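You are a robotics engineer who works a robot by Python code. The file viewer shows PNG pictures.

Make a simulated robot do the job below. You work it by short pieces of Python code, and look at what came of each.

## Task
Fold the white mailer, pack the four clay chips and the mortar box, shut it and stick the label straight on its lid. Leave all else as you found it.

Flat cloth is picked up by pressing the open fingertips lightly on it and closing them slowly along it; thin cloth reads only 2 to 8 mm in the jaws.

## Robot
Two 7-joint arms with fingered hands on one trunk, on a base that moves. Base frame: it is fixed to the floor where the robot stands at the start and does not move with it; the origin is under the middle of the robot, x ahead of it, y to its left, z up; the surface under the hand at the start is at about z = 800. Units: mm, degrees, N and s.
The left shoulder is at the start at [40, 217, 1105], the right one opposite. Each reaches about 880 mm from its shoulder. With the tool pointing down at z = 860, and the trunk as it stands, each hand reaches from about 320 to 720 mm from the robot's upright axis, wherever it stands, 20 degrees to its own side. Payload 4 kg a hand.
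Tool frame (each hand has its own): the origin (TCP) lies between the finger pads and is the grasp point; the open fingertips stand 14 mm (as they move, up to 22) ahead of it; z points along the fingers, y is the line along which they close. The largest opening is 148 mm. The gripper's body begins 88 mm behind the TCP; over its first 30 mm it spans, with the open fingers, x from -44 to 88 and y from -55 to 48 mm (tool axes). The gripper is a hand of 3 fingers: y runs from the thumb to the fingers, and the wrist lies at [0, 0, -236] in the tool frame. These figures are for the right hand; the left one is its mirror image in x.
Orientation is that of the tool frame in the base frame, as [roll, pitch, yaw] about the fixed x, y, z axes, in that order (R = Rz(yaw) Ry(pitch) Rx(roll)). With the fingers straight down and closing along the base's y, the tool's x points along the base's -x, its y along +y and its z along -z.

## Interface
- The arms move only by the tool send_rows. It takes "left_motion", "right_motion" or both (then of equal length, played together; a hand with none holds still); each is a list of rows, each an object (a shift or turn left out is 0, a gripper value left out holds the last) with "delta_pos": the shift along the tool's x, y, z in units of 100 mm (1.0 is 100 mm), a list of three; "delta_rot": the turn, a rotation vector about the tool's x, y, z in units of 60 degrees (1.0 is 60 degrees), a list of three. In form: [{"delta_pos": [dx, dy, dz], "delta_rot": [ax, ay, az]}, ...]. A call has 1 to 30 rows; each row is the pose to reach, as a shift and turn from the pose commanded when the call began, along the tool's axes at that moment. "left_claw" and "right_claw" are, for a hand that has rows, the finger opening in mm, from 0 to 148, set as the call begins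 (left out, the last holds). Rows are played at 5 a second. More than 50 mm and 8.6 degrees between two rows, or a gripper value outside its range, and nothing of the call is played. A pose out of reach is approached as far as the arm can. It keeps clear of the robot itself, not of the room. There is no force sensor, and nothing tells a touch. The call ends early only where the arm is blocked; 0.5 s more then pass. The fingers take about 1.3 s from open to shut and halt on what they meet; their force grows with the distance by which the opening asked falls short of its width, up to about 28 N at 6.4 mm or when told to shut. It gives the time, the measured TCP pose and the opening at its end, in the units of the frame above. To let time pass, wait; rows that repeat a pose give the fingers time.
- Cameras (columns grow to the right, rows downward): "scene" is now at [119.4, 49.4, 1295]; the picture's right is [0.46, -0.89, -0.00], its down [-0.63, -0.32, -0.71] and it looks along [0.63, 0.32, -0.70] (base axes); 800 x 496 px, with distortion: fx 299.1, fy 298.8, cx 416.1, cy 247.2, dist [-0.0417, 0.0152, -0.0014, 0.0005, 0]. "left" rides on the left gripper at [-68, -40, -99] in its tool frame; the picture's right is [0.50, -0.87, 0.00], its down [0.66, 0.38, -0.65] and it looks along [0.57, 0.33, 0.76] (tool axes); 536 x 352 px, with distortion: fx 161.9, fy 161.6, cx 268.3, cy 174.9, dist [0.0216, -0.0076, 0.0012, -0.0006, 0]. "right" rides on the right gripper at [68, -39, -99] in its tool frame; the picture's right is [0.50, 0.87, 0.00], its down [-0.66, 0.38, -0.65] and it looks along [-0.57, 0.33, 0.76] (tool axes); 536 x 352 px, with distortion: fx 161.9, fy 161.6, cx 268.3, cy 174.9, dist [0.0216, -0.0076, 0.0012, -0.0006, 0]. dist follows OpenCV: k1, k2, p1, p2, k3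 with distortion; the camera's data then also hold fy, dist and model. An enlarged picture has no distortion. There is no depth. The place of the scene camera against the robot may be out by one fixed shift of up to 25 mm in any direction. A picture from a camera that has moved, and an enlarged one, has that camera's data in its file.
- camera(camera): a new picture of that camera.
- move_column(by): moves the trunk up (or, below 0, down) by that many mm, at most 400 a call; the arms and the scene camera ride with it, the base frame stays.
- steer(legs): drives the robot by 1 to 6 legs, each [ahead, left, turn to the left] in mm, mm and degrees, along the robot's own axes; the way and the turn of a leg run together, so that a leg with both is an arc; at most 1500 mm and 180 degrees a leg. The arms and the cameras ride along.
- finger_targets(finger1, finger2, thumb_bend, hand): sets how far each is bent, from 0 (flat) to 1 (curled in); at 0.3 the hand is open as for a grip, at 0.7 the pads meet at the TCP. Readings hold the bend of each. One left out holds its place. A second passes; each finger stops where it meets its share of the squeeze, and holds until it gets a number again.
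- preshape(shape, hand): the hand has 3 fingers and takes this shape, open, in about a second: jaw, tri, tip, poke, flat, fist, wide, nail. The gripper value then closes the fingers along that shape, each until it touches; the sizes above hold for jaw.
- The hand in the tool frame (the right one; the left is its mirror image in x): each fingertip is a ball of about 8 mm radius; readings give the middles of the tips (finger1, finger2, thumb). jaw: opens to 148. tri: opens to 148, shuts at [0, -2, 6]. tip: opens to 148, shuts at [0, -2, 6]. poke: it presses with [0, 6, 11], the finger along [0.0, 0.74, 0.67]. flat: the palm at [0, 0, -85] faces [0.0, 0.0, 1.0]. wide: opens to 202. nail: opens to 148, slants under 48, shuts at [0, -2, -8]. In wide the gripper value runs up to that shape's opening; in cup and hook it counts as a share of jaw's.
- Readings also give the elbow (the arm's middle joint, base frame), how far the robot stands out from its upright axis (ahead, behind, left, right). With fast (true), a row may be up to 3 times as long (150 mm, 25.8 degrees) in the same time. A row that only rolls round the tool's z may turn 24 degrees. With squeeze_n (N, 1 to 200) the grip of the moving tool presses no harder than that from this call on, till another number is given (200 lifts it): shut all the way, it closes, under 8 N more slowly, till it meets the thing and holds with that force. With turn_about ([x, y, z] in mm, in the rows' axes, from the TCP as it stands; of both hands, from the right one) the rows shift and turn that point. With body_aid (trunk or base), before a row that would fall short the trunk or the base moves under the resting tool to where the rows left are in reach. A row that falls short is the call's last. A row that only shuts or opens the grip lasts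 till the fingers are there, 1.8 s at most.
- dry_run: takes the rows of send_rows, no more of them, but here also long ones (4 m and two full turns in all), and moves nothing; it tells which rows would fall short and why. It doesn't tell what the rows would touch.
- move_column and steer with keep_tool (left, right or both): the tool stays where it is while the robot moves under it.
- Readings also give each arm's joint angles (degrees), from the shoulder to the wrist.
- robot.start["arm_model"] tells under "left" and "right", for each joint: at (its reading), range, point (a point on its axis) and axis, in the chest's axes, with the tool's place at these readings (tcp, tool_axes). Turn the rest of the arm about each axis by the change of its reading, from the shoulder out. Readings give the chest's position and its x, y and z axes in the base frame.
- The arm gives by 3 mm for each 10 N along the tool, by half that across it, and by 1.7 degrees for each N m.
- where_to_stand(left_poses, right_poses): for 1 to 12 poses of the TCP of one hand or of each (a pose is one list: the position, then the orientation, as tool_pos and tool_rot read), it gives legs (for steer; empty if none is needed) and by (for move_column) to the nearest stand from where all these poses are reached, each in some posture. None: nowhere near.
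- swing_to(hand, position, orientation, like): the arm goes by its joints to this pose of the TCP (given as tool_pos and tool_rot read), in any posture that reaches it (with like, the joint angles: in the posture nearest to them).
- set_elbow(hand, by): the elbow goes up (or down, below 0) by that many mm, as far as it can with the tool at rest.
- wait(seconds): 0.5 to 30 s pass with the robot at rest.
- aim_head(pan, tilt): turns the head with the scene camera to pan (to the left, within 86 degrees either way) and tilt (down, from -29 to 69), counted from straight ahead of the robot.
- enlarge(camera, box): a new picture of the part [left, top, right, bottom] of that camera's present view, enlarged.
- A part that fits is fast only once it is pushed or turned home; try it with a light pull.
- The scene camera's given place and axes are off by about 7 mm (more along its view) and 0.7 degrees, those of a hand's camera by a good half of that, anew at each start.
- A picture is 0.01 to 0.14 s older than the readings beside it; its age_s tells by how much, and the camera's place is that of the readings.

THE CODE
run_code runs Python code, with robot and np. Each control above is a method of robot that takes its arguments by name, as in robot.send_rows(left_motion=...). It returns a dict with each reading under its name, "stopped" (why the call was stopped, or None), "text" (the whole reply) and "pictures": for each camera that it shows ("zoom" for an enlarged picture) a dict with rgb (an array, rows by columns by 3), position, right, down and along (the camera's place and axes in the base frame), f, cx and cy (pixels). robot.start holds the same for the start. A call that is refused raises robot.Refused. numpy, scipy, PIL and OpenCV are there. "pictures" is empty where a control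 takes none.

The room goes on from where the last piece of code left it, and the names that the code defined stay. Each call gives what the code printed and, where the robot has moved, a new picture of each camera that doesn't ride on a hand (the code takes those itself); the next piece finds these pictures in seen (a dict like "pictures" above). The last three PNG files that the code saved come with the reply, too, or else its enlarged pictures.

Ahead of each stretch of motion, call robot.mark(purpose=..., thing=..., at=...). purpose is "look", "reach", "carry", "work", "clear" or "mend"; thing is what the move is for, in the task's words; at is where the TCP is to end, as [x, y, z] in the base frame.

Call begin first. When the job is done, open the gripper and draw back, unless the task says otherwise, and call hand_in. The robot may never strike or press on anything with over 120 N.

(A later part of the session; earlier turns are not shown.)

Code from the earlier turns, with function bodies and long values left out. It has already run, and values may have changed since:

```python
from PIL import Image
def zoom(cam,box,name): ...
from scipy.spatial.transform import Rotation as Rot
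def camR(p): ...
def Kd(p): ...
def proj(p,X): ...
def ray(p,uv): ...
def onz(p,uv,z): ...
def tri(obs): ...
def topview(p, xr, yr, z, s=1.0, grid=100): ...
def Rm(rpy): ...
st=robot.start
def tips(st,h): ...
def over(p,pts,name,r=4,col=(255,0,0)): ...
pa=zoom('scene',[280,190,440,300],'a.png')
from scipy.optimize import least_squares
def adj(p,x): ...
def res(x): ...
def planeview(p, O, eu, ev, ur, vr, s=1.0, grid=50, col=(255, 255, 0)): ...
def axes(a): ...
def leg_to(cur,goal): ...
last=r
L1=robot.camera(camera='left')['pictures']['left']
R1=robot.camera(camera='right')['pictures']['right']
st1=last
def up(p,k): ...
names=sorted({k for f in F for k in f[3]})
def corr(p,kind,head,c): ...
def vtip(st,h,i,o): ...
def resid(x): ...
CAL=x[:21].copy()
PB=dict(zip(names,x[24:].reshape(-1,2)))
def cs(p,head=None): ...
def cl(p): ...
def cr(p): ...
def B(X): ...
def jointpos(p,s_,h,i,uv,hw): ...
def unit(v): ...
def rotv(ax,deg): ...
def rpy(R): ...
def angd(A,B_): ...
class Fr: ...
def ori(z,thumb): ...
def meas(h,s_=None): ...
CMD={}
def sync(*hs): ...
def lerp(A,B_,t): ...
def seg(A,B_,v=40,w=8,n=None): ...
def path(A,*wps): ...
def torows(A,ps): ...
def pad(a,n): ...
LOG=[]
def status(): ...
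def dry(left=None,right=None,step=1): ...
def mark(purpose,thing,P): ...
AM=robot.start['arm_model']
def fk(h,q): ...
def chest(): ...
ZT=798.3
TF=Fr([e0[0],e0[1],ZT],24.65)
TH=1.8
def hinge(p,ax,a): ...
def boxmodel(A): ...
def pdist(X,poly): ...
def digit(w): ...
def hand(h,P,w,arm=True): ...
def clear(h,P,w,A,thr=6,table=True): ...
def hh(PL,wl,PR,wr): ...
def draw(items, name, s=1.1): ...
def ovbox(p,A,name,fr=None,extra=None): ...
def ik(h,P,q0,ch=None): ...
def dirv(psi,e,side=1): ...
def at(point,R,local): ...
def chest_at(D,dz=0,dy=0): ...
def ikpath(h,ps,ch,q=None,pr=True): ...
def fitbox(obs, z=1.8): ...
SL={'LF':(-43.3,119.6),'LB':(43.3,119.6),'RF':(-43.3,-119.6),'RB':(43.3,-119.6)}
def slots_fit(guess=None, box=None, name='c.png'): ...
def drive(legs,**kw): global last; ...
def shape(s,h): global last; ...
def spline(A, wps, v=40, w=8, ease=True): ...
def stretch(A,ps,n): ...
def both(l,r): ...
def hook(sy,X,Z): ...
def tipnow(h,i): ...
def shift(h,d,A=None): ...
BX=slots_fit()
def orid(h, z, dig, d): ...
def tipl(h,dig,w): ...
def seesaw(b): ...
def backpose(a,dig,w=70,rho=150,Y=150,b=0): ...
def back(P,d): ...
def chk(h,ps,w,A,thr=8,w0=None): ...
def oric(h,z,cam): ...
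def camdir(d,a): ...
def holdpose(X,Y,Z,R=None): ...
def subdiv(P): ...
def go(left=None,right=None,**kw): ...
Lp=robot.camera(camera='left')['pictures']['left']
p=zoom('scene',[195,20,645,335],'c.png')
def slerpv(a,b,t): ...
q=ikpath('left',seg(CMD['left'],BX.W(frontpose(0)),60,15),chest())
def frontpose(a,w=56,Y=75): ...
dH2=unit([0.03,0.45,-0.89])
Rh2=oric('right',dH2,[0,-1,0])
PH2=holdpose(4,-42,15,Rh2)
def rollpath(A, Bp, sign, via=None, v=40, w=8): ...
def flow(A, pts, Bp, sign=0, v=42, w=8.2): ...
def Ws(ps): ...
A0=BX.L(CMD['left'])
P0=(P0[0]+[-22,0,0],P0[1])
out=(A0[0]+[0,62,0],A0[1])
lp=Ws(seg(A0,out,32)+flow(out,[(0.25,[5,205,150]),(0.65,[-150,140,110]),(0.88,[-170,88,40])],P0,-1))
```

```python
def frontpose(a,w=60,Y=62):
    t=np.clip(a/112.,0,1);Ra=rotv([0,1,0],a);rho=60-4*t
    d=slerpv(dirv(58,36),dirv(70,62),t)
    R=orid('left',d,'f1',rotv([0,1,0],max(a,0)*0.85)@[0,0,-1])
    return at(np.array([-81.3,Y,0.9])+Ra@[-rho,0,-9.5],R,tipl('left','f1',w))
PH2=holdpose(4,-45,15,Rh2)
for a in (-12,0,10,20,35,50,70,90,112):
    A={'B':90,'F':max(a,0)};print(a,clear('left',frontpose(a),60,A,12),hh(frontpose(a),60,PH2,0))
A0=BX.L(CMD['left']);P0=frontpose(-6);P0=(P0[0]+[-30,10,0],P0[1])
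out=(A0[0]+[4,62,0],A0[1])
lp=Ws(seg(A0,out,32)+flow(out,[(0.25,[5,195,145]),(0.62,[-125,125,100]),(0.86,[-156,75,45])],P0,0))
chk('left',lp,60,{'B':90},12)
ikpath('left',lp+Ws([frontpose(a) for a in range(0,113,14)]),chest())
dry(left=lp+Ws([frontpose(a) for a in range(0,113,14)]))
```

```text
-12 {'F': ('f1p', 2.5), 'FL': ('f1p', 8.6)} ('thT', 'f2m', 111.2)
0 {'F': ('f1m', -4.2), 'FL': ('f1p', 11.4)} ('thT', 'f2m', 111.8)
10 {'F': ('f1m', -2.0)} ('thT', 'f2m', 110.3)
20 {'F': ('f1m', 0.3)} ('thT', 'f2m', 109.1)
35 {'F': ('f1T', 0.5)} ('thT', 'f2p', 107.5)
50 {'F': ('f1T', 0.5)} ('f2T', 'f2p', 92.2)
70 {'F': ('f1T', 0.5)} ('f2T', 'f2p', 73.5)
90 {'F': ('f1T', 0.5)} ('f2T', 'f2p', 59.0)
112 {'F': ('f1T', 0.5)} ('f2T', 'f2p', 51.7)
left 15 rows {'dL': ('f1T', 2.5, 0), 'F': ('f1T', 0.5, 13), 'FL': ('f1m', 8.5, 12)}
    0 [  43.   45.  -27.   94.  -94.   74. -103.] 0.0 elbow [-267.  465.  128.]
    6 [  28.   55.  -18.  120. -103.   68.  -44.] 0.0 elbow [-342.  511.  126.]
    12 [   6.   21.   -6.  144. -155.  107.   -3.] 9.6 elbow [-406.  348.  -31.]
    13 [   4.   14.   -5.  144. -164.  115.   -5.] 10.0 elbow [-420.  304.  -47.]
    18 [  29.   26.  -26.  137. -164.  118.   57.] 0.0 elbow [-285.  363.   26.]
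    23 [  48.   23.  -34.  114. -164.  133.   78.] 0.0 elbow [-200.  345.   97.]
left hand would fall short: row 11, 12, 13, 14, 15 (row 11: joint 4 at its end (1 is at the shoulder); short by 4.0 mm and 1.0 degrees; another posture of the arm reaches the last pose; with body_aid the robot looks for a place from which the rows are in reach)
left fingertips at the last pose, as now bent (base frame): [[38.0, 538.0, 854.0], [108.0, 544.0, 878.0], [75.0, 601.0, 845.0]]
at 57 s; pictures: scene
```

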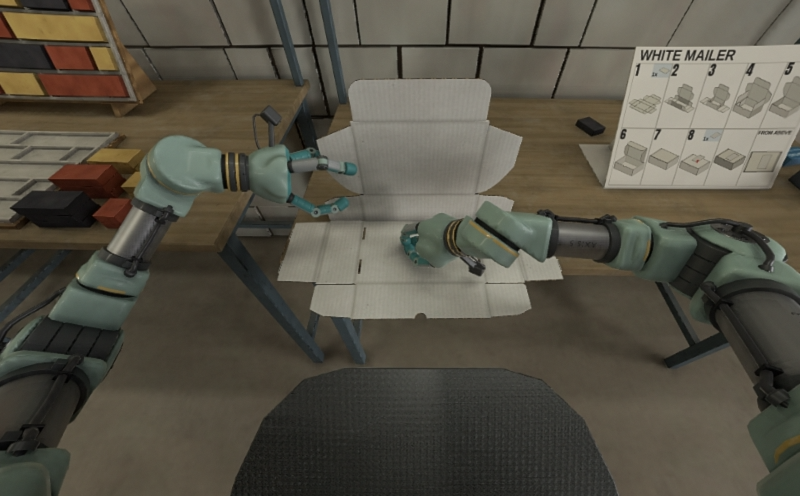

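```python
def ik(h,P,q0,ch=None):
    c,Rc=ch or chest();p=Rc.T@(P[0]-c);R=Rc.T@P[1];rg=np.array(AM[h]['range']);q0=np.clip(np.array(q0,float),rg[:,0]+.1,rg[:,1]-.1)
    def f(q):
        a,b,_=fk(h,q);return np.r_[a-p,Rot.from_matrix(b@R.T).as_rotvec()*200,(q-q0)*0.01]
    s=least_squares(f,q0,bounds=(rg[:,0],rg[:,1]),max_nfev=40);return s.x,np.linalg.norm(s.fun[:6])
def chest_d(dx,dz):
    c,Rc=chest(); return (c+Rc@[dx,0,0]+[0,0,dz],Rc)
fp=Ws([frontpose(a) for a in range(0,113,14)])
for dx,dz in ((-70,0),(0,110),(-60,60),(-100,0)):
    print(dx,dz);ikpath('left',lp+fp,chest_d(dx,dz))
```

```text
-70 0
    0 [  54.   38.  -31.   74.  -95.   80. -114.] 0.0 elbow [-284.  427.  149.]
    6 [  39.   48.  -25.  105. -104.   74.  -53.] 0.0 elbow [-359.  481.  126.]
    12 [  20.   37.  -25.  134. -145.   81.   18.] 0.0 elbow [-411.  428.   34.]
    18 [  35.   25.  -27.  123. -158.  110.   53.] 0.0 elbow [-324.  358.   46.]
    23 [  53.   19.  -34.   97. -164.  128.   70.] 0.0 elbow [-246.  322.  117.]
0 110
    0 [  34.   41.  -27.   86.  -92.   71. -117.] 0.0 elbow [-290.  445.  192.]
    6 [  16.   50.  -20.  112. -103.   62.  -59.] 0.0 elbow [-376.  490.  189.]
    12 [  -5.   31.  -20.  132. -149.   70.    3.] 0.0 elbow [-472.  400.   97.]
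    17 [   7.   23.  -23.  129. -164.   93.   38.] 0.0 elbow [-403.  348.   80.]
    18 [  13.   25.  -26.  128. -164.   98.   50.] 0.0 elbow [-369.  359.   93.]
    23 [  36.   23.  -36.  109. -164.  116.   78.] 0.0 elbow [-252.  346.  152.]
-60 60
    0 [  47.   37.  -30.   73.  -94.   77. -119.] 0.0 elbow [-292.  424.  179.]
    6 [  31.   47.  -24.  104. -103.   69.  -58.] 0.0 elbow [-374.  477.  158.]
    12 [  10.   34.  -23.  130. -146.   75.    9.] 0.0 elbow [-448.  412.   66.]
    18 [  25.   22.  -24.  121. -162.  106.   47.] 0.0 elbow [-360.  342.   66.]
    23 [  46.   19.  -34.   98. -164.  121.   70.] 0.0 elbow [-264.  323.  140.]
-100 0
    0 [  58.   34.  -33.   64.  -96.   83. -120.] 0.0 elbow [-291.  407.  164.]
    6 [  43.   45.  -27.   98. -104.   76.  -57.] 0.0 elbow [-367.  466.  129.]
    12 [  24.   35.  -26.  128. -143.   81.   15.] 0.0 elbow [-422.  420.   38.]
    18 [  38.   24.  -28.  116. -156.  108.   51.] 0.0 elbow [-340.  352.   55.]
    23 [  56.   18.  -34.   89. -162.  125.   67.] 0.0 elbow [-265.  312.  130.]
at 57 s; pictures: none, as the robot has not moved
```

```python
def ike(h,P,q0,ez,ch=None):
    c,Rc=ch or chest();p=Rc.T@(P[0]-c);R=Rc.T@P[1];rg=np.array(AM[h]['range']);q0=np.clip(np.array(q0,float),rg[:,0]+.1,rg[:,1]-.1)
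    def f(q):
        a,b,J=fk(h,q);return np.r_[a-p,Rot.from_matrix(b@R.T).as_rotvec()*200,(q-q0)*0.002,(J[3][2]+c[2]-ZT-ez)*0.02]
    s=least_squares(f,q0,bounds=(rg[:,0],rg[:,1]),max_nfev=60);return s.x,np.linalg.norm(s.fun[:6])
for dx,dz in ((-70,0),(0,110)):
  for ez in (130,200,270):
    q=np.array(last['left_joint angles']);print(dx,dz,ez)
    for P in (CMD['left'],lp[-1],fp[3],fp[-1]):
        q,e=ike('left',P,q,ez+dz,chest_d(dx,dz));print('   ',q.round(),round(e,1))
```

```text
-70 0 130
    [  51.   32.  -25.   78. -104.   82. -110.] 0.0
    [  43.   50.  -66.  134. -154.   56.   69.] 0.0
    [  50.   40.  -52.  123. -141.   82.   78.] 0.0
    [  55.   22.  -38.   97. -157.  122.   76.] 0.0
-70 0 200
    [  64.   44.  -58.   78.  -72.   59. -111.] 0.0
    [  64.   53.  -92.  134. -163.   45.   92.] 0.0
    [  65.   46.  -74.  123. -134.   64.   92.] 0.0
    [  68.   32.  -62.   97. -131.   96.   94.] 0.0
-70 0 270
    [  82.   48.  -91.   78.  -38.   46. -124.] 0.0
    [  85.   49. -119.  134.   18.  -38.  -39.] 0.0
    [ 83.  47. -97. 123.  74. -48. -48.] 0.0
    [ 83.  35. -85.  97. 110. -76. -33.] 0.0
0 110 130
    [  44.   48.  -51.   89.  -74.   51. -114.] 0.0
    [ 46.  51. -99. 131.   8. -42. -54.] 0.0
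    [ 48.  47. -78. 128.  56. -58. -49.] 0.0
    [ 53.  36. -65. 109.  90. -86. -26.] 0.0
0 110 200
    [  63.   53.  -83.   89.  -40.   36. -130.] 0.0
    [  72.   43. -133.  131.  -15.  -49.  -14.] 0.0
    [  68.   47. -104.  128.   42.  -45.  -32.] 0.0
    [ 69.  39. -88. 109.  89. -67. -26.] 0.0
0 110 270
    [  76.   52. -104.   89.  -13.   32. -149.] 0.1
    [  80.   35. -147.  131.  -21.  -58.    4.] 0.0
    [  86.   40. -129.  128.   19.  -38.   -4.] 0.0
    [  85.   37. -110.  109.   87.  -48.  -26.] 0.0
at 57 s; pictures: none, as the robot has not moved
```

```python
A=BX.L(CMD['right']);PH2u=holdpose(4,-45,30,Rh2)
rp=Ws(flow(A,[(0.2,A[0]+[0,-4,14])],PH2u))
lp=Ws(seg(BX.L(CMD['left']),out,22))+Ws(flow(out,[],(out[0]+[-28,4,0],out[1])))
l,r=both(lp,rp)
chk('left',l,70,{'B':90},8);chk('right',r,0,{'B':90},8)
mark('clear','white mailer back wall',l[-1])
go(l,r)
mark('reach','white mailer front wall',BX.W(frontpose(0)))
drive([[-75,0,0]],keep_tool='right');sync();status()
BX=slots_fit() or BX
p=zoom('scene',[235,30,605,335],'c.png');ovbox(cs(p),{'B':90},'c.png')
```

```text
left 5 rows {'dL': ('f1T', 6.4, 0)}
right 5 rows {}
left box [ 28.6 206.4 147.7] err [-0.3 -1.5 -1.2] rot err 0.3 open 68.2 q [  38.   51.  -23.   99.  -90.   74. -104.] elb [-299.  495.  132.]
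right box [  2.6 -46.7  35. ] err [-1.3  1.  -0.4] rot err 0.3 open 0.0 q [  84.   33.  -92.   96. -104.   72.   70.] elb [-160. -388.  271.]
t 61.7 robot [-547.6   -4.3    0. ] 0.75
left box [-47.1 206.5 148.9] err [0. 0. 0.] rot err 0.0 open 68.2 q [  38.   51.  -23.   99.  -90.   74. -104.] elb [-377.  495.  133.]
right box [  4.6 -48.6  35.5] err [0. 0. 0.] rot err 0.0 open 0.0 q [ 85.  25. -91.  74. -97.  76.  52.] elb [-208. -343.  275.]
slots []
at 62 s; pictures: scene, c.png
```

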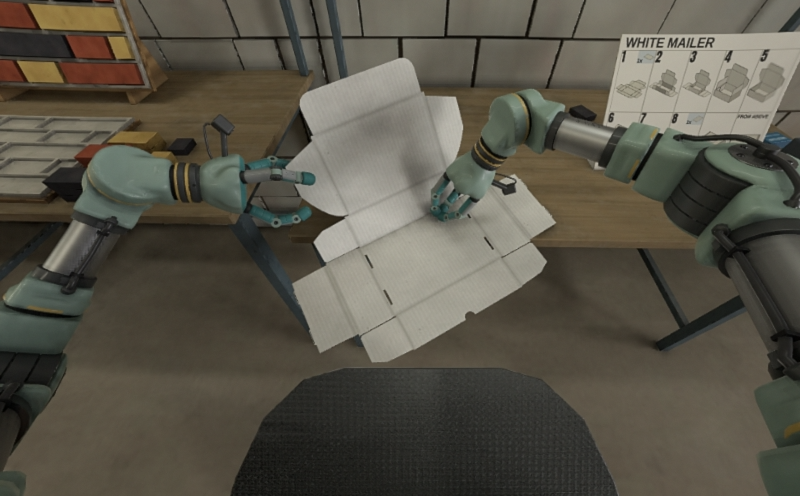

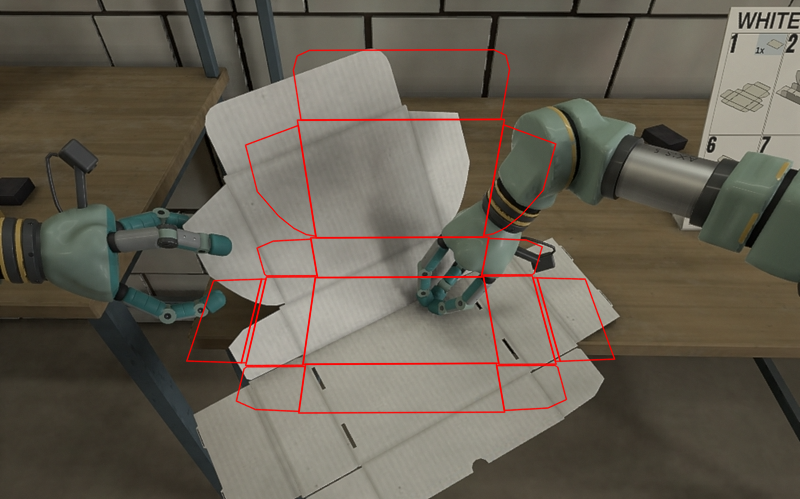

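```python
zM=zoom('scene',[270,45,580,375],'a.png')
zM2=zoom('scene',[280,170,570,370],'a.png')
Lm=up(robot.camera(camera='left')['pictures']['left'],2);Image.fromarray(Lm['rgb']).save('b.png')
Rm_=up(robot.camera(camera='right')['pictures']['right'],2);Image.fromarray(Rm_['rgb']).save('c.png')
print(BX.l(tips(last,'left')),BX.l(tips(last,'right')))
print(LOG[-1][:300])
```

```text
[[ -4.58 213.78 150.98]
 [-67.14 207.12 110.51]
 [-64.38 180.92 178.87]] [[ -1.05 -48.15  28.16]
 [  3.79 -40.62  31.91]
 [  8.47 -47.65  29.04]]
t: 59.2
left_tool_pos: [65.9, 715.5, 946.0]
left_tool_rot: [-114.2, 32.7, -147.2]
left_opening: 68.2
left_shape: jaw
left_bend: [0.51, 0.51, 0.52]
left_fingertips: [[-37.1, 22.3, 5.9], [37.4, 20.9, 6.2], [0.7, -42.5, 6.7]]
left_joint angles: [38.0, 50.9, -22.7, 98.8, -89.9, 73.8, -103.7]
left_elbow:
at 62 s; pictures: a.png, b.png, c.png
```

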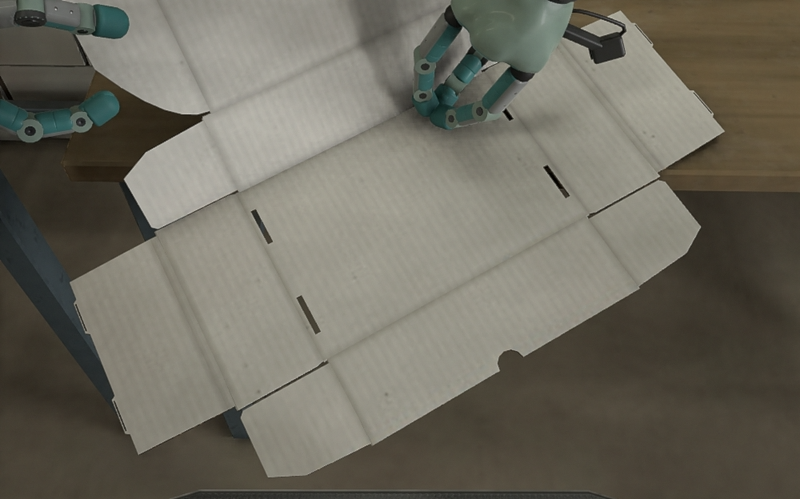

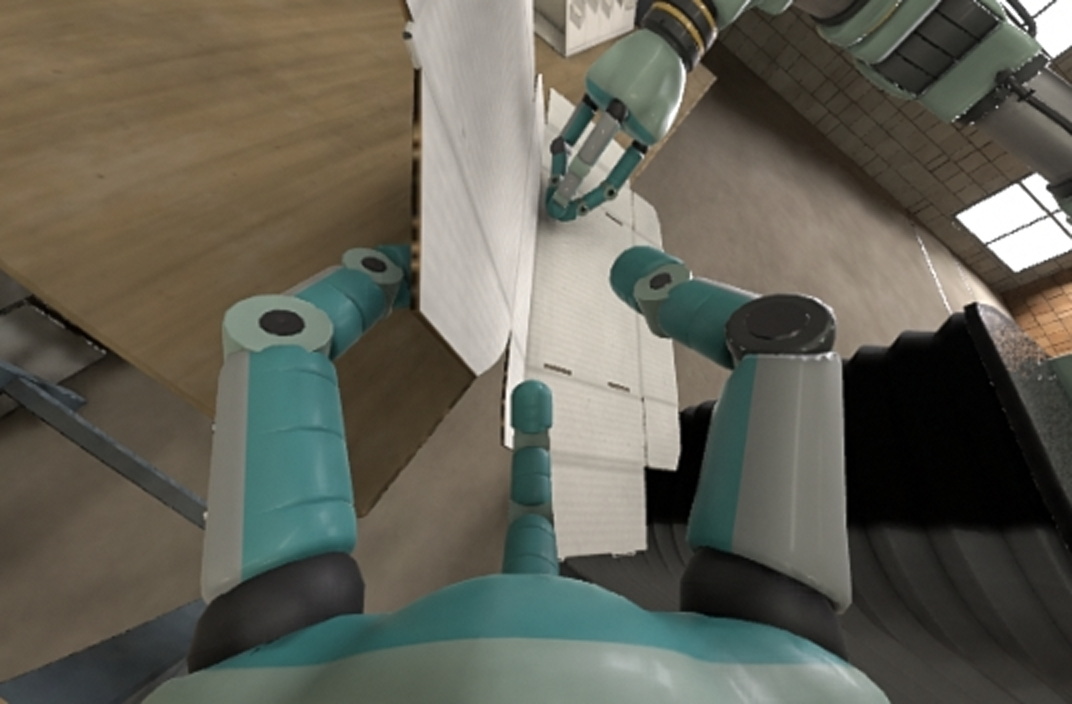

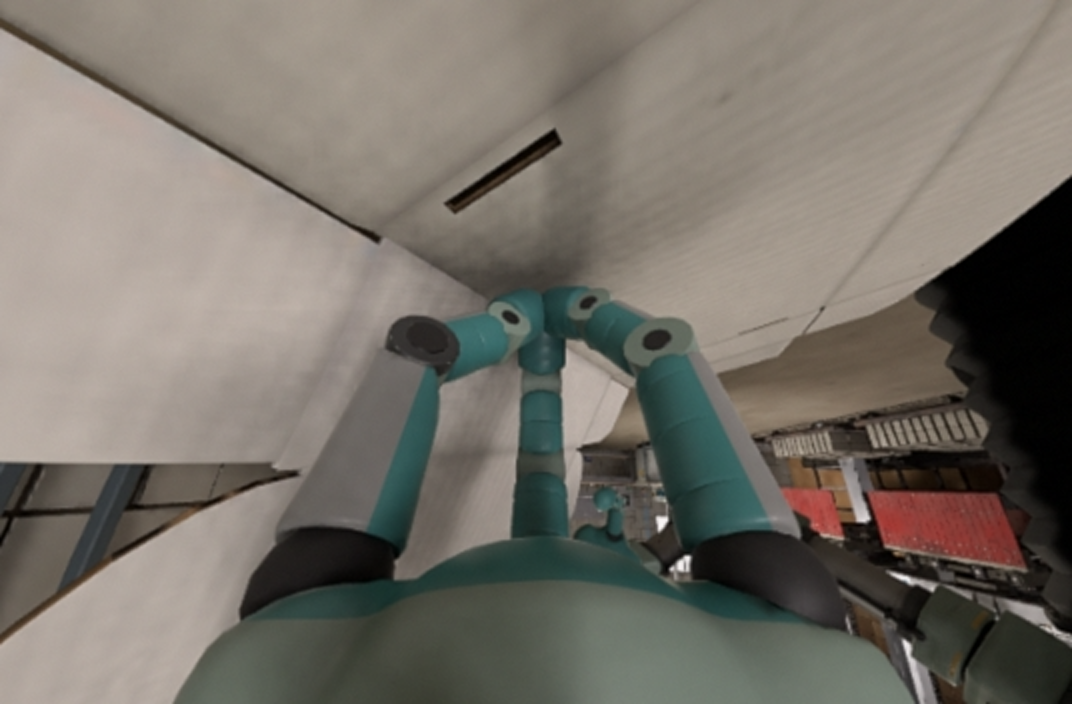

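```python
def panelT(A):
    g=lambda k:A.get(k,0.);z=TH/2;T={'base':A.get('T',np.eye(4))};I=T['base']
    for n,sx in (('F',-1),('B',1)):
        T[n]=I@hinge([sx*81.3,0,z],[0,-sx,0],g(n))
        for m,sy in (('L',1),('R',-1)): T[n+m]=T[n]@hinge([0,sy*122.5,z],[sy,0,0],g(n+m))
    T['lid']=T['B']@hinge([154.3,0,z],[0,-1,0],g('lid'));T['tuck']=T['lid']@hinge([315,0,z],[0,-1,0],g('tuck'))
    for m,sy in (('L',1),('R',-1)):
        T['d'+m]=T['lid']@hinge([0,sy*115,z],[sy,0,0],g('d'+m))
        T['o'+m]=I@hinge([0,sy*125.7,z],[sy,0,0],g('o'+m));T['s'+m]=T['o'+m]@hinge([0,sy*199,z],[sy,0,0],g('i'+m)/2);T['i'+m]=T['s'+m]@hinge([0,sy*205.3,z],[sy,0,0],g('i'+m)/2)
    return T
def T6(v):
    T=np.eye(4);T[:3,:3]=Rm(v[3:6]);T[:3,3]=v[:3];return T
def fitstate(obs,A0,free,pose='plane',v0=None,prior=30):
    # obs: (picture,uv,panel,(X,Y)) ; returns angles, pose vector (in BX)
    idx={'none':[],'plane':[0,1,5],'full':[0,1,2,3,4,5]}[pose];v0=np.zeros(6) if v0 is None else np.array(v0,float)
    def mk(x):
        v=v0.copy();v[idx]=x[:len(idx)];A=dict(A0);A.update(zip(free,x[len(idx):]));A['T']=T6(v);return A,v
    x0=np.r_[v0[idx],[A0.get(k,0) for k in free]]
    def f(x):
        T=panelT(mk(x)[0]);o=[]
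        for p,uv,pn,m in obs:
            X=BX.w((T[pn]@[m[0],m[1],TH if len(m)<3 else m[2],1])[:3]);o.append((proj(p,X)[0]-uv)/p['f']*np.linalg.norm(X-p['position']))
        return np.r_[np.concatenate(o),(x-x0)[len(idx):]/prior]
    s=least_squares(f,x0,loss='soft_l1',f_scale=1.5);A,v=mk(s.x)
    print('res mm',np.linalg.norm(s.fun[:2*len(obs)].reshape(-1,2),axis=1).round(1));print('pose',v.round(1),{k:round(float(A[k]),1) for k in free});return A,v
s_=cs(zM2);l_=cl(Lm);r_=cr(Rm_);Sf=cs(seen['scene'])
obs=[(s_,(262,226),'base',SL['LB']),(s_,(308,314),'base',SL['LF']),(s_,(556,181),'base',SL['RF']),
(s_,(70,283),'iL',(75.3,276.3)),(s_,(138,454),'iL',(-75.3,276.3)),(s_,(622,11),'iR',(75.3,-276.3)),(s_,(724,131),'iR',(-75.3,-276.3)),
(s_,(373,445),'F',(-154.3,122.5)),(s_,(639,288),'F',(-154.3,-122.5)),(s_,(268,476),'FL',(-137,200)),(s_,(700,227),'FR',(-137,-200)),
(s_,(124,182),'BL',(137,200)),(s_,(203,120),'B',(154.3,122.5)),
(l_,(558,370),'base',SL['LB']),(l_,(619,386),'base',SL['LF']),(l_,(558,559),'iL',(75.3,276.3)),(l_,(646,550),'iL',(-75.3,276.3)),(l_,(421,311),'dL',(226,179.5)),(l_,(419,68),'dL',(286.5,179.5)),
(r_,(503,171),'base',SL['RB']),(r_,(763,326),'base',SL['RF']),
(Sf,(456,97),'dR',(286.5,-179.5)),(Sf,(462,125),'dR',(226,-179.5)),(Sf,(422,92),'lid',(315,-115))]
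AM_,vM=fitstate(obs,{'B':90},['B','lid','dL','F','oL','oR'],'full',[-70,0,10,0,0,28])
ovbox(cs(zM),AM_,'a.png');ovbox(l_,AM_,'b.png')
print(clear('left',BX.L(meas('left')),70,AM_,15),clear('right',BX.L(meas('right')),0,AM_,15))
P=boxmodel(AM_);print(TF.l(BX.w(P['base'])).round(),TF.l(BX.w(P['iR'])).round())
def area(p): return np.linalg.norm(sum(np.cross(a-p[0],b-p[0]) for a,b in zip(p[1:],p[2:])))/2
print('com',TF.l(BX.w(sum(area(p)*p.mean(0) for p in P.values())/sum(area(p) for p in P.values()))))
```

```text
res mm [  1.4   0.7   0.6   1.3   1.4   2.1   1.    1.1   0.4   0.5   0.2   4.9   3.2   1.5   3.2  37.5   1.5  41.1  64.3   4.1 164.1   4.5   2.7   0.4]
pose [-75.1 -19.8  -7.3  -6.5 -12.3  29.7] {'B': 51.2, 'lid': -7.1, 'dL': 9.0, 'F': 0.1, 'oL': -1.4, 'oR': 0.7}
{'dL': ('f1T', -2.4)} {'base': ('thT', 4.7), 'B': ('thm', 11.0), 'BR': ('thp', 14.8)}
[[ -37. -163.  -10.]
 [  99.  -81.   25.]
 [ -25.  136.   -3.]
 [-161.   53.  -38.]] [[   5. -231.    1.]
 [ 136. -151.   34.]
 [ 168. -214.   42.]
 [  42. -290.   10.]]
com [10.09 17.02 50.32]
at 62 s; pictures: a.png, b.png
```

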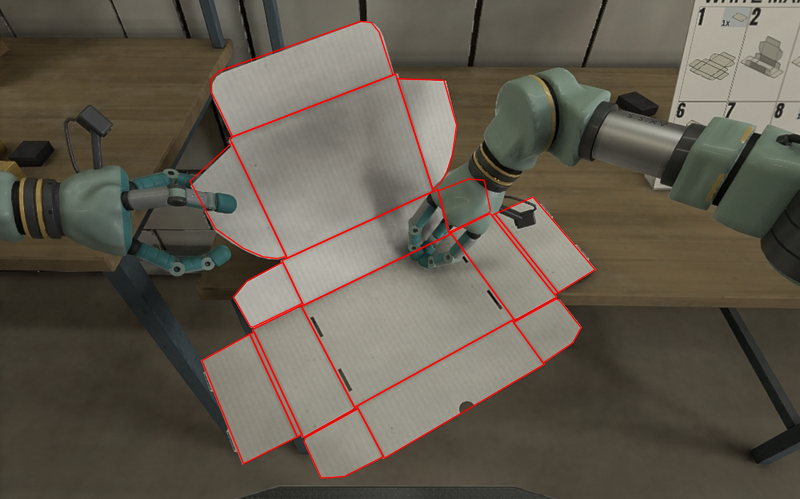

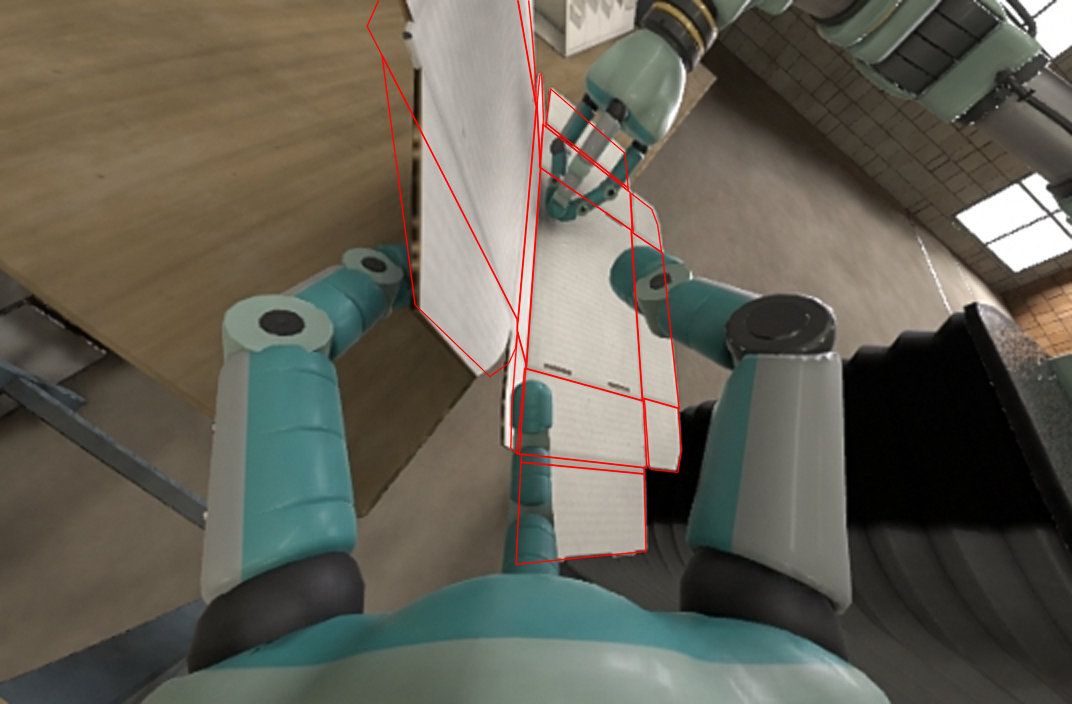

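```python
A=BX.L(CMD['right']);d=np.array([-3,-2,-17.5])
rp=Ws([(A[0]+d*t,A[1]) for t in (0.15,0.35,0.55,0.75,0.9,1)])
mark('mend','white mailer blank',rp[-1])
go(right=rp);print(BX.l(tips(last,'right')))
zM2=zoom('scene',[270,130,570,370],'a.png')
Lm=up(robot.camera(camera='left')['pictures']['left'],2);Image.fromarray(Lm['rgb']).save('b.png')
```

```text
left box [-46.9 206.8 148.7] err [ 0.2  0.2 -0.2] rot err 0.0 open 68.4 q [  38.   51.  -23.   99.  -90.   74. -104.] elb [-377.  495.  133.]
right box [  2.3 -48.8  21. ] err [0.7 1.8 3. ] rot err 0.0 open 0.0 q [ 83.  25. -91.  75. -98.  74.  53.] elb [-213. -348.  265.]
[[ -3.38 -48.34  13.66]
 [  1.46 -40.81  17.41]
 [  6.05 -48.6   15.84]]
at 63 s; pictures: scene, a.png, b.png
```

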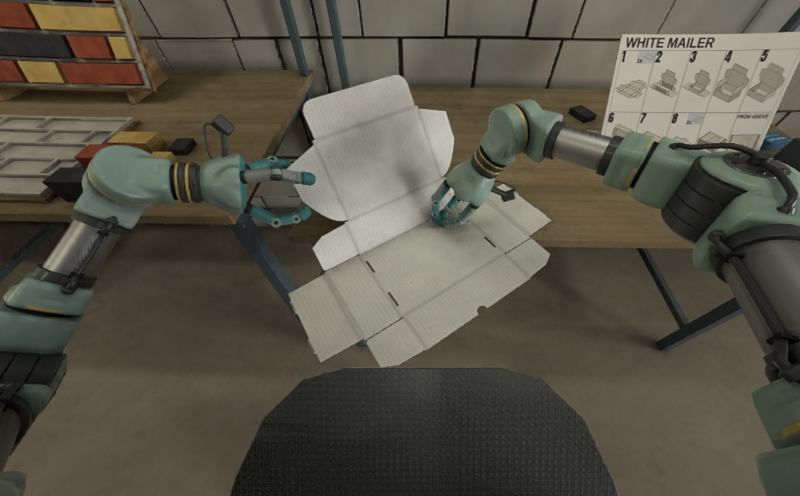

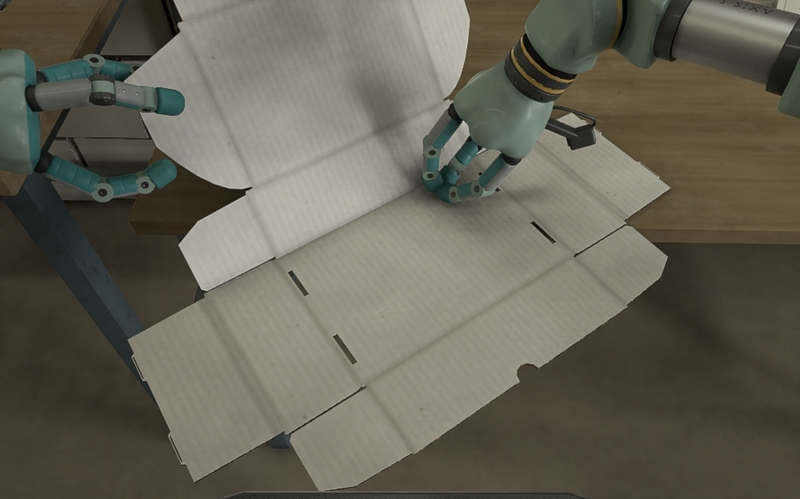

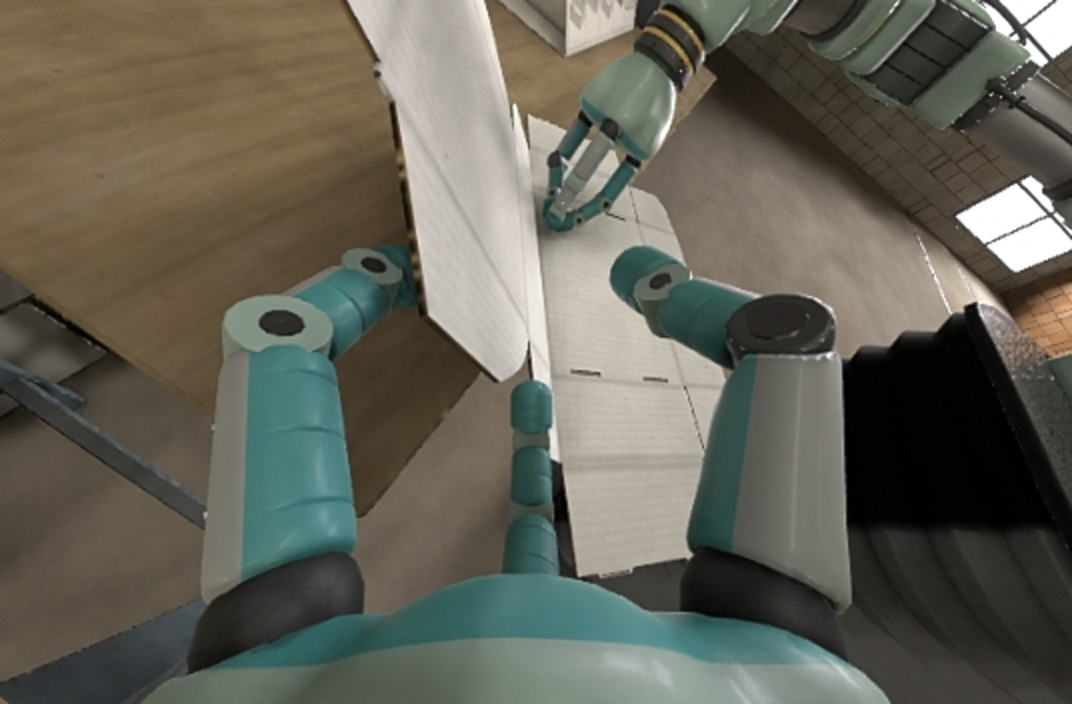

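```python
s_=cs(zM2);l_=cl(Lm);Sf=cs(seen['scene'])
obs=[(s_,(298,283),'base',SL['LB']),(s_,(344,349),'base',SL['LF']),(s_,(543,232),'base',SL['RF']),
(s_,(128,340),'iL',(75.3,276.3)),(s_,(194,481),'iL',(-75.3,276.3)),(s_,(670,188),'iR',(-75.3,-276.3)),
(s_,(414,454),'F',(-154.3,122.5)),(s_,(628,306),'F',(-154.3,-122.5)),(s_,(319,491),'FL',(-137,200)),(s_,(667,258),'FR',(-137,-200)),
(s_,(179,244),'BL',(137,200)),(s_,(246,193),'B',(154.3,122.5)),(s_,(179,27),'lid',(315,115)),
(l_,(585,373),'base',SL['LB']),(l_,(656,380),'base',SL['LF']),(l_,(579,577),'iL',(75.3,276.3)),(l_,(426,314),'dL',(226,179.5)),(l_,(393,101),'dL',(286.5,179.5)),
(Sf,(447,112),'dR',(286.5,-179.5)),(Sf,(455,139),'dR',(226,-179.5)),(Sf,(415,107),'lid',(315,-115))]
AM_,vM=fitstate(obs,{'B':60},['B','lid','dL','F','oL','oR'],'full',[-70,-20,0,0,0,33])
ovbox(cs(zoom('scene',[270,45,580,375],'a.png')),AM_,'a.png');ovbox(l_,AM_,'b.png')
print(clear('left',BX.L(meas('left')),70,AM_,15),clear('right',BX.L(meas('right')),0,AM_,15))
```

```text
res mm [ 0.3  1.1  0.8  1.1  1.1  0.1  1.3  1.4  0.6  0.7  0.6  1.   4.6  2.6  1.7  2.2 40.8 69.   1.2  1.8  7.6]
pose [-86.7 -24.   -1.3   0.4   0.8  33.9] {'B': 50.2, 'lid': 5.3, 'dL': -8.3, 'F': -0.9, 'oL': -0.5, 'oR': 0.8}
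{'dL': ('f1d', -9.1)} {'base': ('f1T', 6.7), 'B': ('thT', 14.2), 'table': ('f1T', 5.9)}
at 63 s; pictures: a.png, b.png
```

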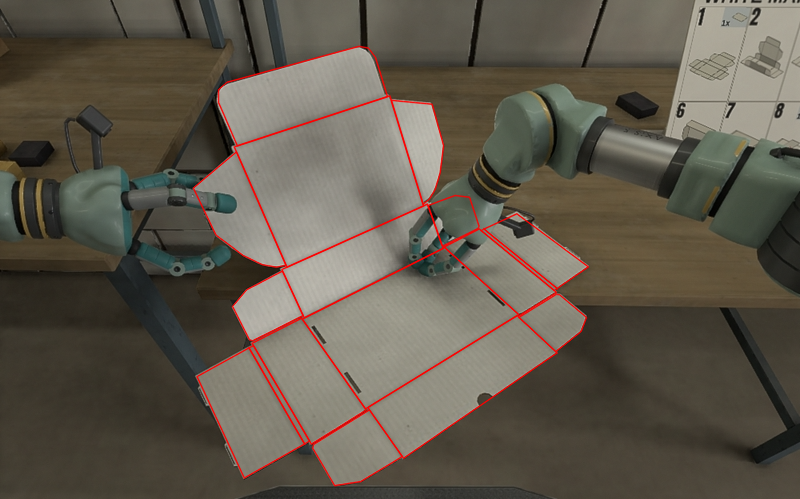

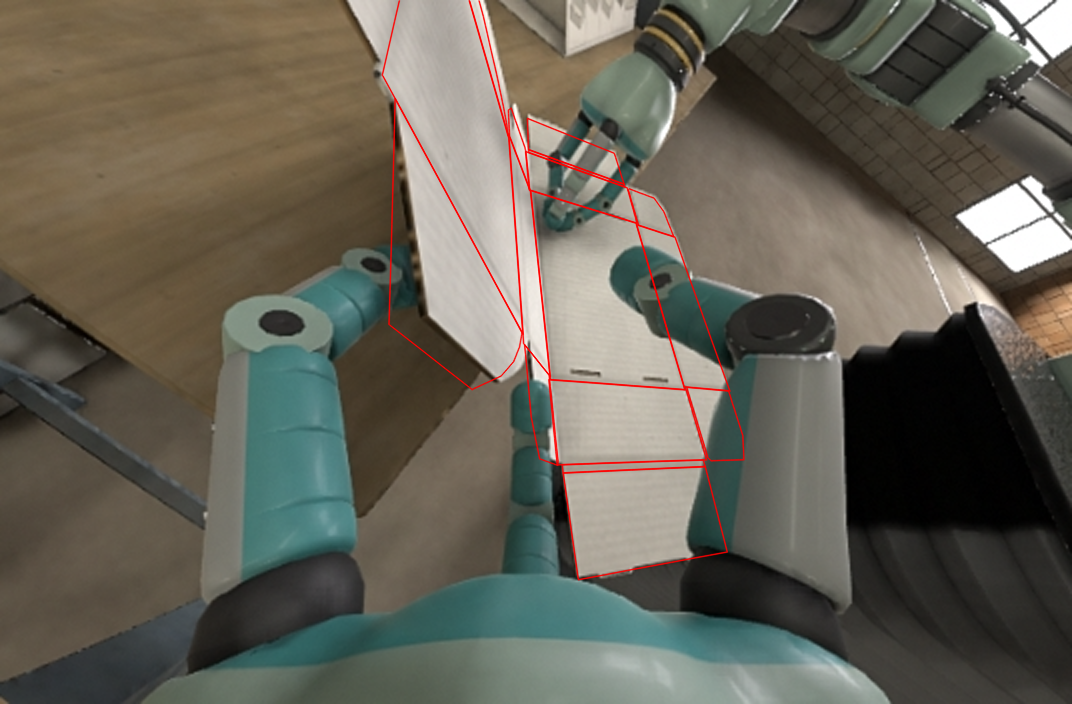

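```python
obs=obs[:16]+[(l_,(426,314),'dL',(286.5,179.5)),(l_,(497,381),'dL',(226,179.5)),(l_,(393,101),'dL',(309,115))]+obs[18:]
AM_,vM=fitstate(obs,{'B':55},['B','lid','dL','F','oL','oR'],'plane',[-87,-24,0,0,0,34])
BXold=BX
BX=Fr(BX.w([vM[0],vM[1],0]),BX.yaw+vM[5]);print(TF.l(BX.o),BX.yaw-TF.yaw)
AM_.pop('T');print(BX.l(tips(last,'left')),BX.l(tips(last,'right')))
def about(P,pt,ax,a):
    R=rotv(ax,a);pt=np.array(pt,float);return (pt+R@(P[0]-pt),R@P[1])
A=BX.L(CMD['left'])
def lower(a):
    P=about(A,[81.3,0,1],[0,1,0],a);tl=tipl('left','f1',70);tip=P[0]+P[1]@tl
    return at(tip,lerp(A,P,0.6)[1],tl)
for a in (10,20,30): print(a,clear('left',lower(a),70,{**AM_,'B':AM_['B']-a},15),clear('left',lower(a),70,AM_,15))
chk('left',Ws([lower(a) for a in (5,10,15,20,25,30)]),70,{},8)
```

```text
res mm [0.6 1.1 1.2 1.3 0.8 1.5 0.7 1.1 0.4 2.  1.9 1.7 3.7 2.5 1.8 1.9 2.2 2.8 1.2 3.2 4.  6.5]
pose [-87.1 -24.4   0.    0.    0.   33.8] {'B': 43.6, 'lid': 12.4, 'dL': 5.0, 'F': -0.1, 'oL': -0.5, 'oR': 0.2}
[-42.89 -18.88   0.  ] 35.345691652519015
[[202.36 152.43 150.07]
 [145.71 181.33 110.31]
 [133.43 158.03 178.67]] [[ 56.27 -66.48  13.66]
 [ 64.48 -62.92  17.41]
 [ 63.97 -71.94  15.84]]
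10 {'dL': ('f1T', -5.2)} {'dL': ('f2T', 4.7)}
20 {'dL': ('f1T', -5.2)} {'dL': ('thT', -3.3)}
30 {'dL': ('f1T', -5.2)} {'dL': ('thm', 7.6)}
left 6 rows {'ltable': ('wrist', 19.0, 5)}
at 63 s; pictures: none, as the robot has not moved
```

```python
lp=Ws([lower(a) for a in (2,5,9,12)])
mark('mend','white mailer back wall',lp[-1])
go(left=lp)
Lm=up(robot.camera(camera='left')['pictures']['left'],2);ovbox(cl(Lm),AM_,'b.png')
zM=zoom('scene',[270,45,580,375],'a.png');ovbox(cs(zM),AM_,'a.png')
Rm_=up(robot.camera(camera='right')['pictures']['right'],2);ovbox(cr(Rm_),AM_,'c.png')
```

```text
left box [191.4 168.4 123.6] err [ 1.1 -1.2 -2. ] rot err 0.2 open 68.5 q [  40.   48.  -25.   87.  -86.   79. -110.] elb [ 56. 572. 130.]
right box [ 60.8 -70.3  20.9] err [1.6 0.9 2.9] rot err 0.1 open 0.0 q [ 83.  26. -91.  75. -98.  74.  53.] elb [-285. -198.  265.]
at 64 s; pictures: scene, b.png, a.png, c.png
```

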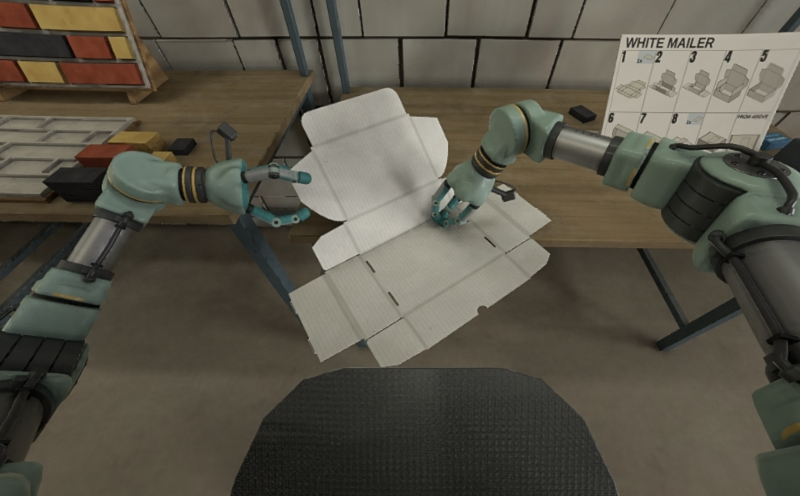

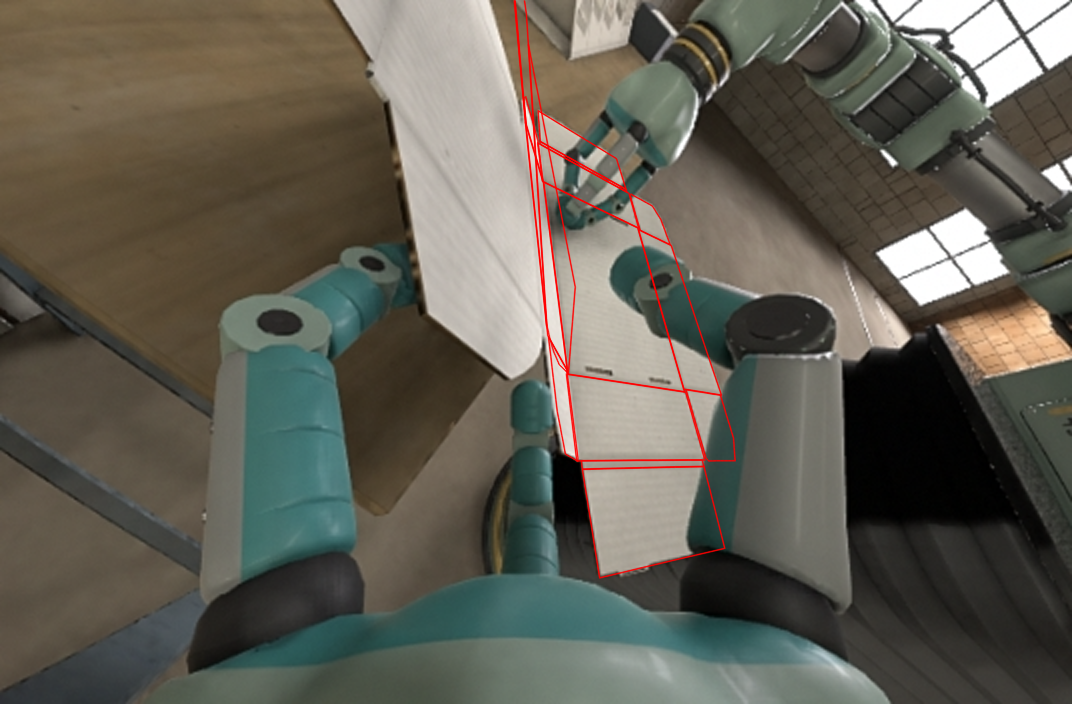

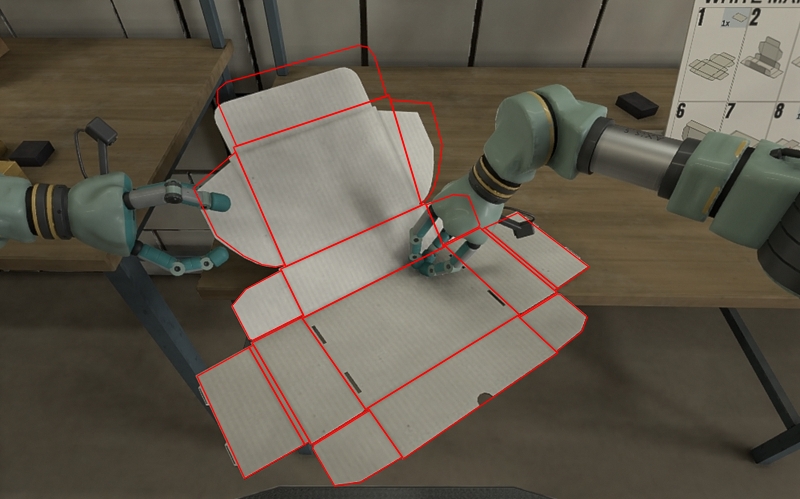

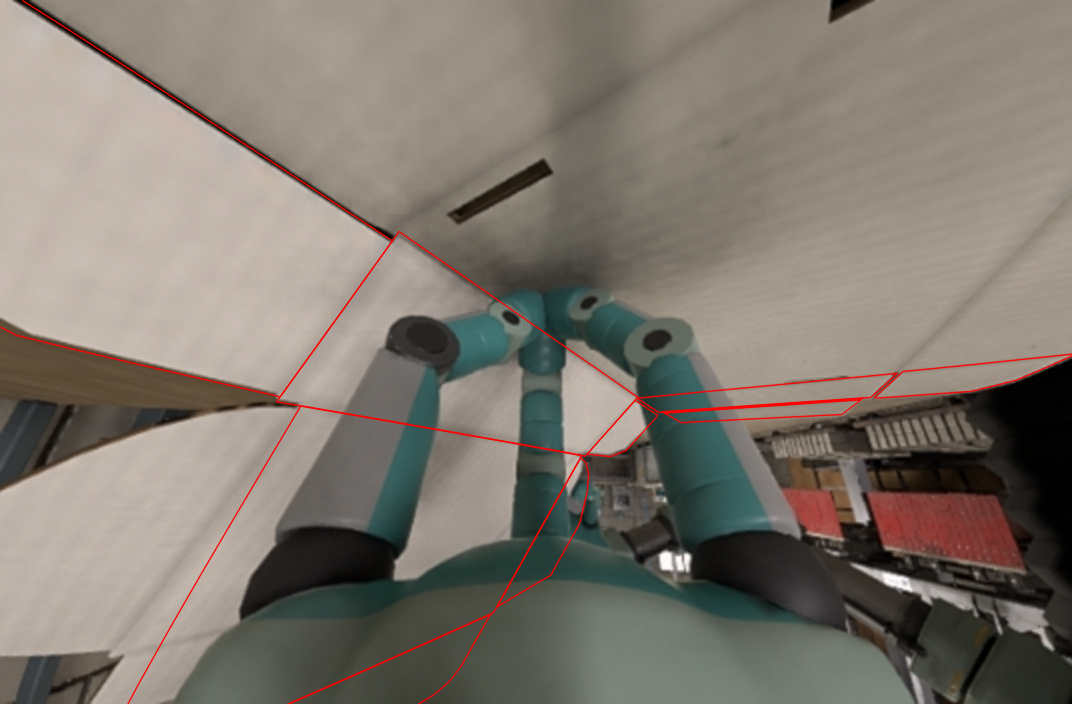

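```python
J=[('s',0,pa,st,'left',1,0,(186,266)),('s',0,pa,st,'left',1,1,(174,360)),('s',0,pa,st,'left',2,0,(581,249)),('s',0,pa,st,'left',2,1,(623,343)),
('r',0,up(R1,2),st1,'right',0,0,(804,314)),('r',0,up(R1,2),st1,'right',0,1,(779,229)),('r',0,up(R1,2),st1,'right',2,0,(277,307)),('r',0,up(R1,2),st1,'right',2,1,(295,225)),
('l',0,up(L1,2),st1,'left',0,0,(245,321)),('l',0,up(L1,2),st1,'left',0,1,(276,231)),('l',0,up(L1,2),st1,'left',2,0,(798,320)),('l',0,up(L1,2),st1,'left',2,1,(777,230))]
def resid2(x):
    g=x[-6:];out=[resid(x[:-6]),(g[[2,5]]-[11,9.5])/1.5];c=x[:21]
    for k,h,p,s_,hd,i,j,uv in J:
        q=corr(p,k,h,c);R=Rm(s_[hd+'_tool_rot']);t=np.array(s_[hd+'_tool_pos']);tp=np.array(s_[hd+'_fingertips'][i]);rad=np.r_[tp[:2]/np.linalg.norm(tp[:2]),0];n=np.cross([0,0,1],rad)
        if n@((q['position']-t)@R)<0:n=-n
        X=t+R@(rad*g[3*j]+[0,0,g[3*j+1]]+n*g[3*j+2]);out.append((proj(q,X)[0]-uv)/p['f']*np.linalg.norm(X-q['position'])/0.6)
    return np.concatenate(out)
xx=np.r_[CAL,800.1,1.6,0.3,np.concatenate([PB[n] for n in names]),66,-48,11,77,-16,9.5]
s=least_squares(resid2,xx,loss='soft_l1');print(s.x[:24],s.x[-6:]);print(s.fun[-24:].round(1))
CAL2=s.x[:21].copy()
p=up(zoom('left',[160,95,280,175],'a.png'),2);Image.fromarray(p['rgb']).save('a.png')
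zN=zoom('scene',[270,80,460,240],'b.png')
Image.fromarray(Lm['rgb']).save('c.png')
```

```text
[ -2.99 -11.5    6.49  -0.53   0.27   0.16   0.46   2.66   6.1    0.27   0.99   2.85  -0.09  -0.23  -0.11  -0.64   1.5   -0.94   0.26  -0.19   0.43 800.
   1.62   1.53] [ 66.67 -45.17   8.77  78.58 -13.35   8.12]
[ 0.9 -0.3 -0.1 -0.3 -0.1  1.7 -0.3  0.5 -0.7 -0.2  0.7  0.1 -1.1  0.9  0.9 -0.4  0.3  0.1 -0.5  0.2  0.9 -0.3 -0.3  0.1]
at 64 s; pictures: a.png, b.png, c.png
```

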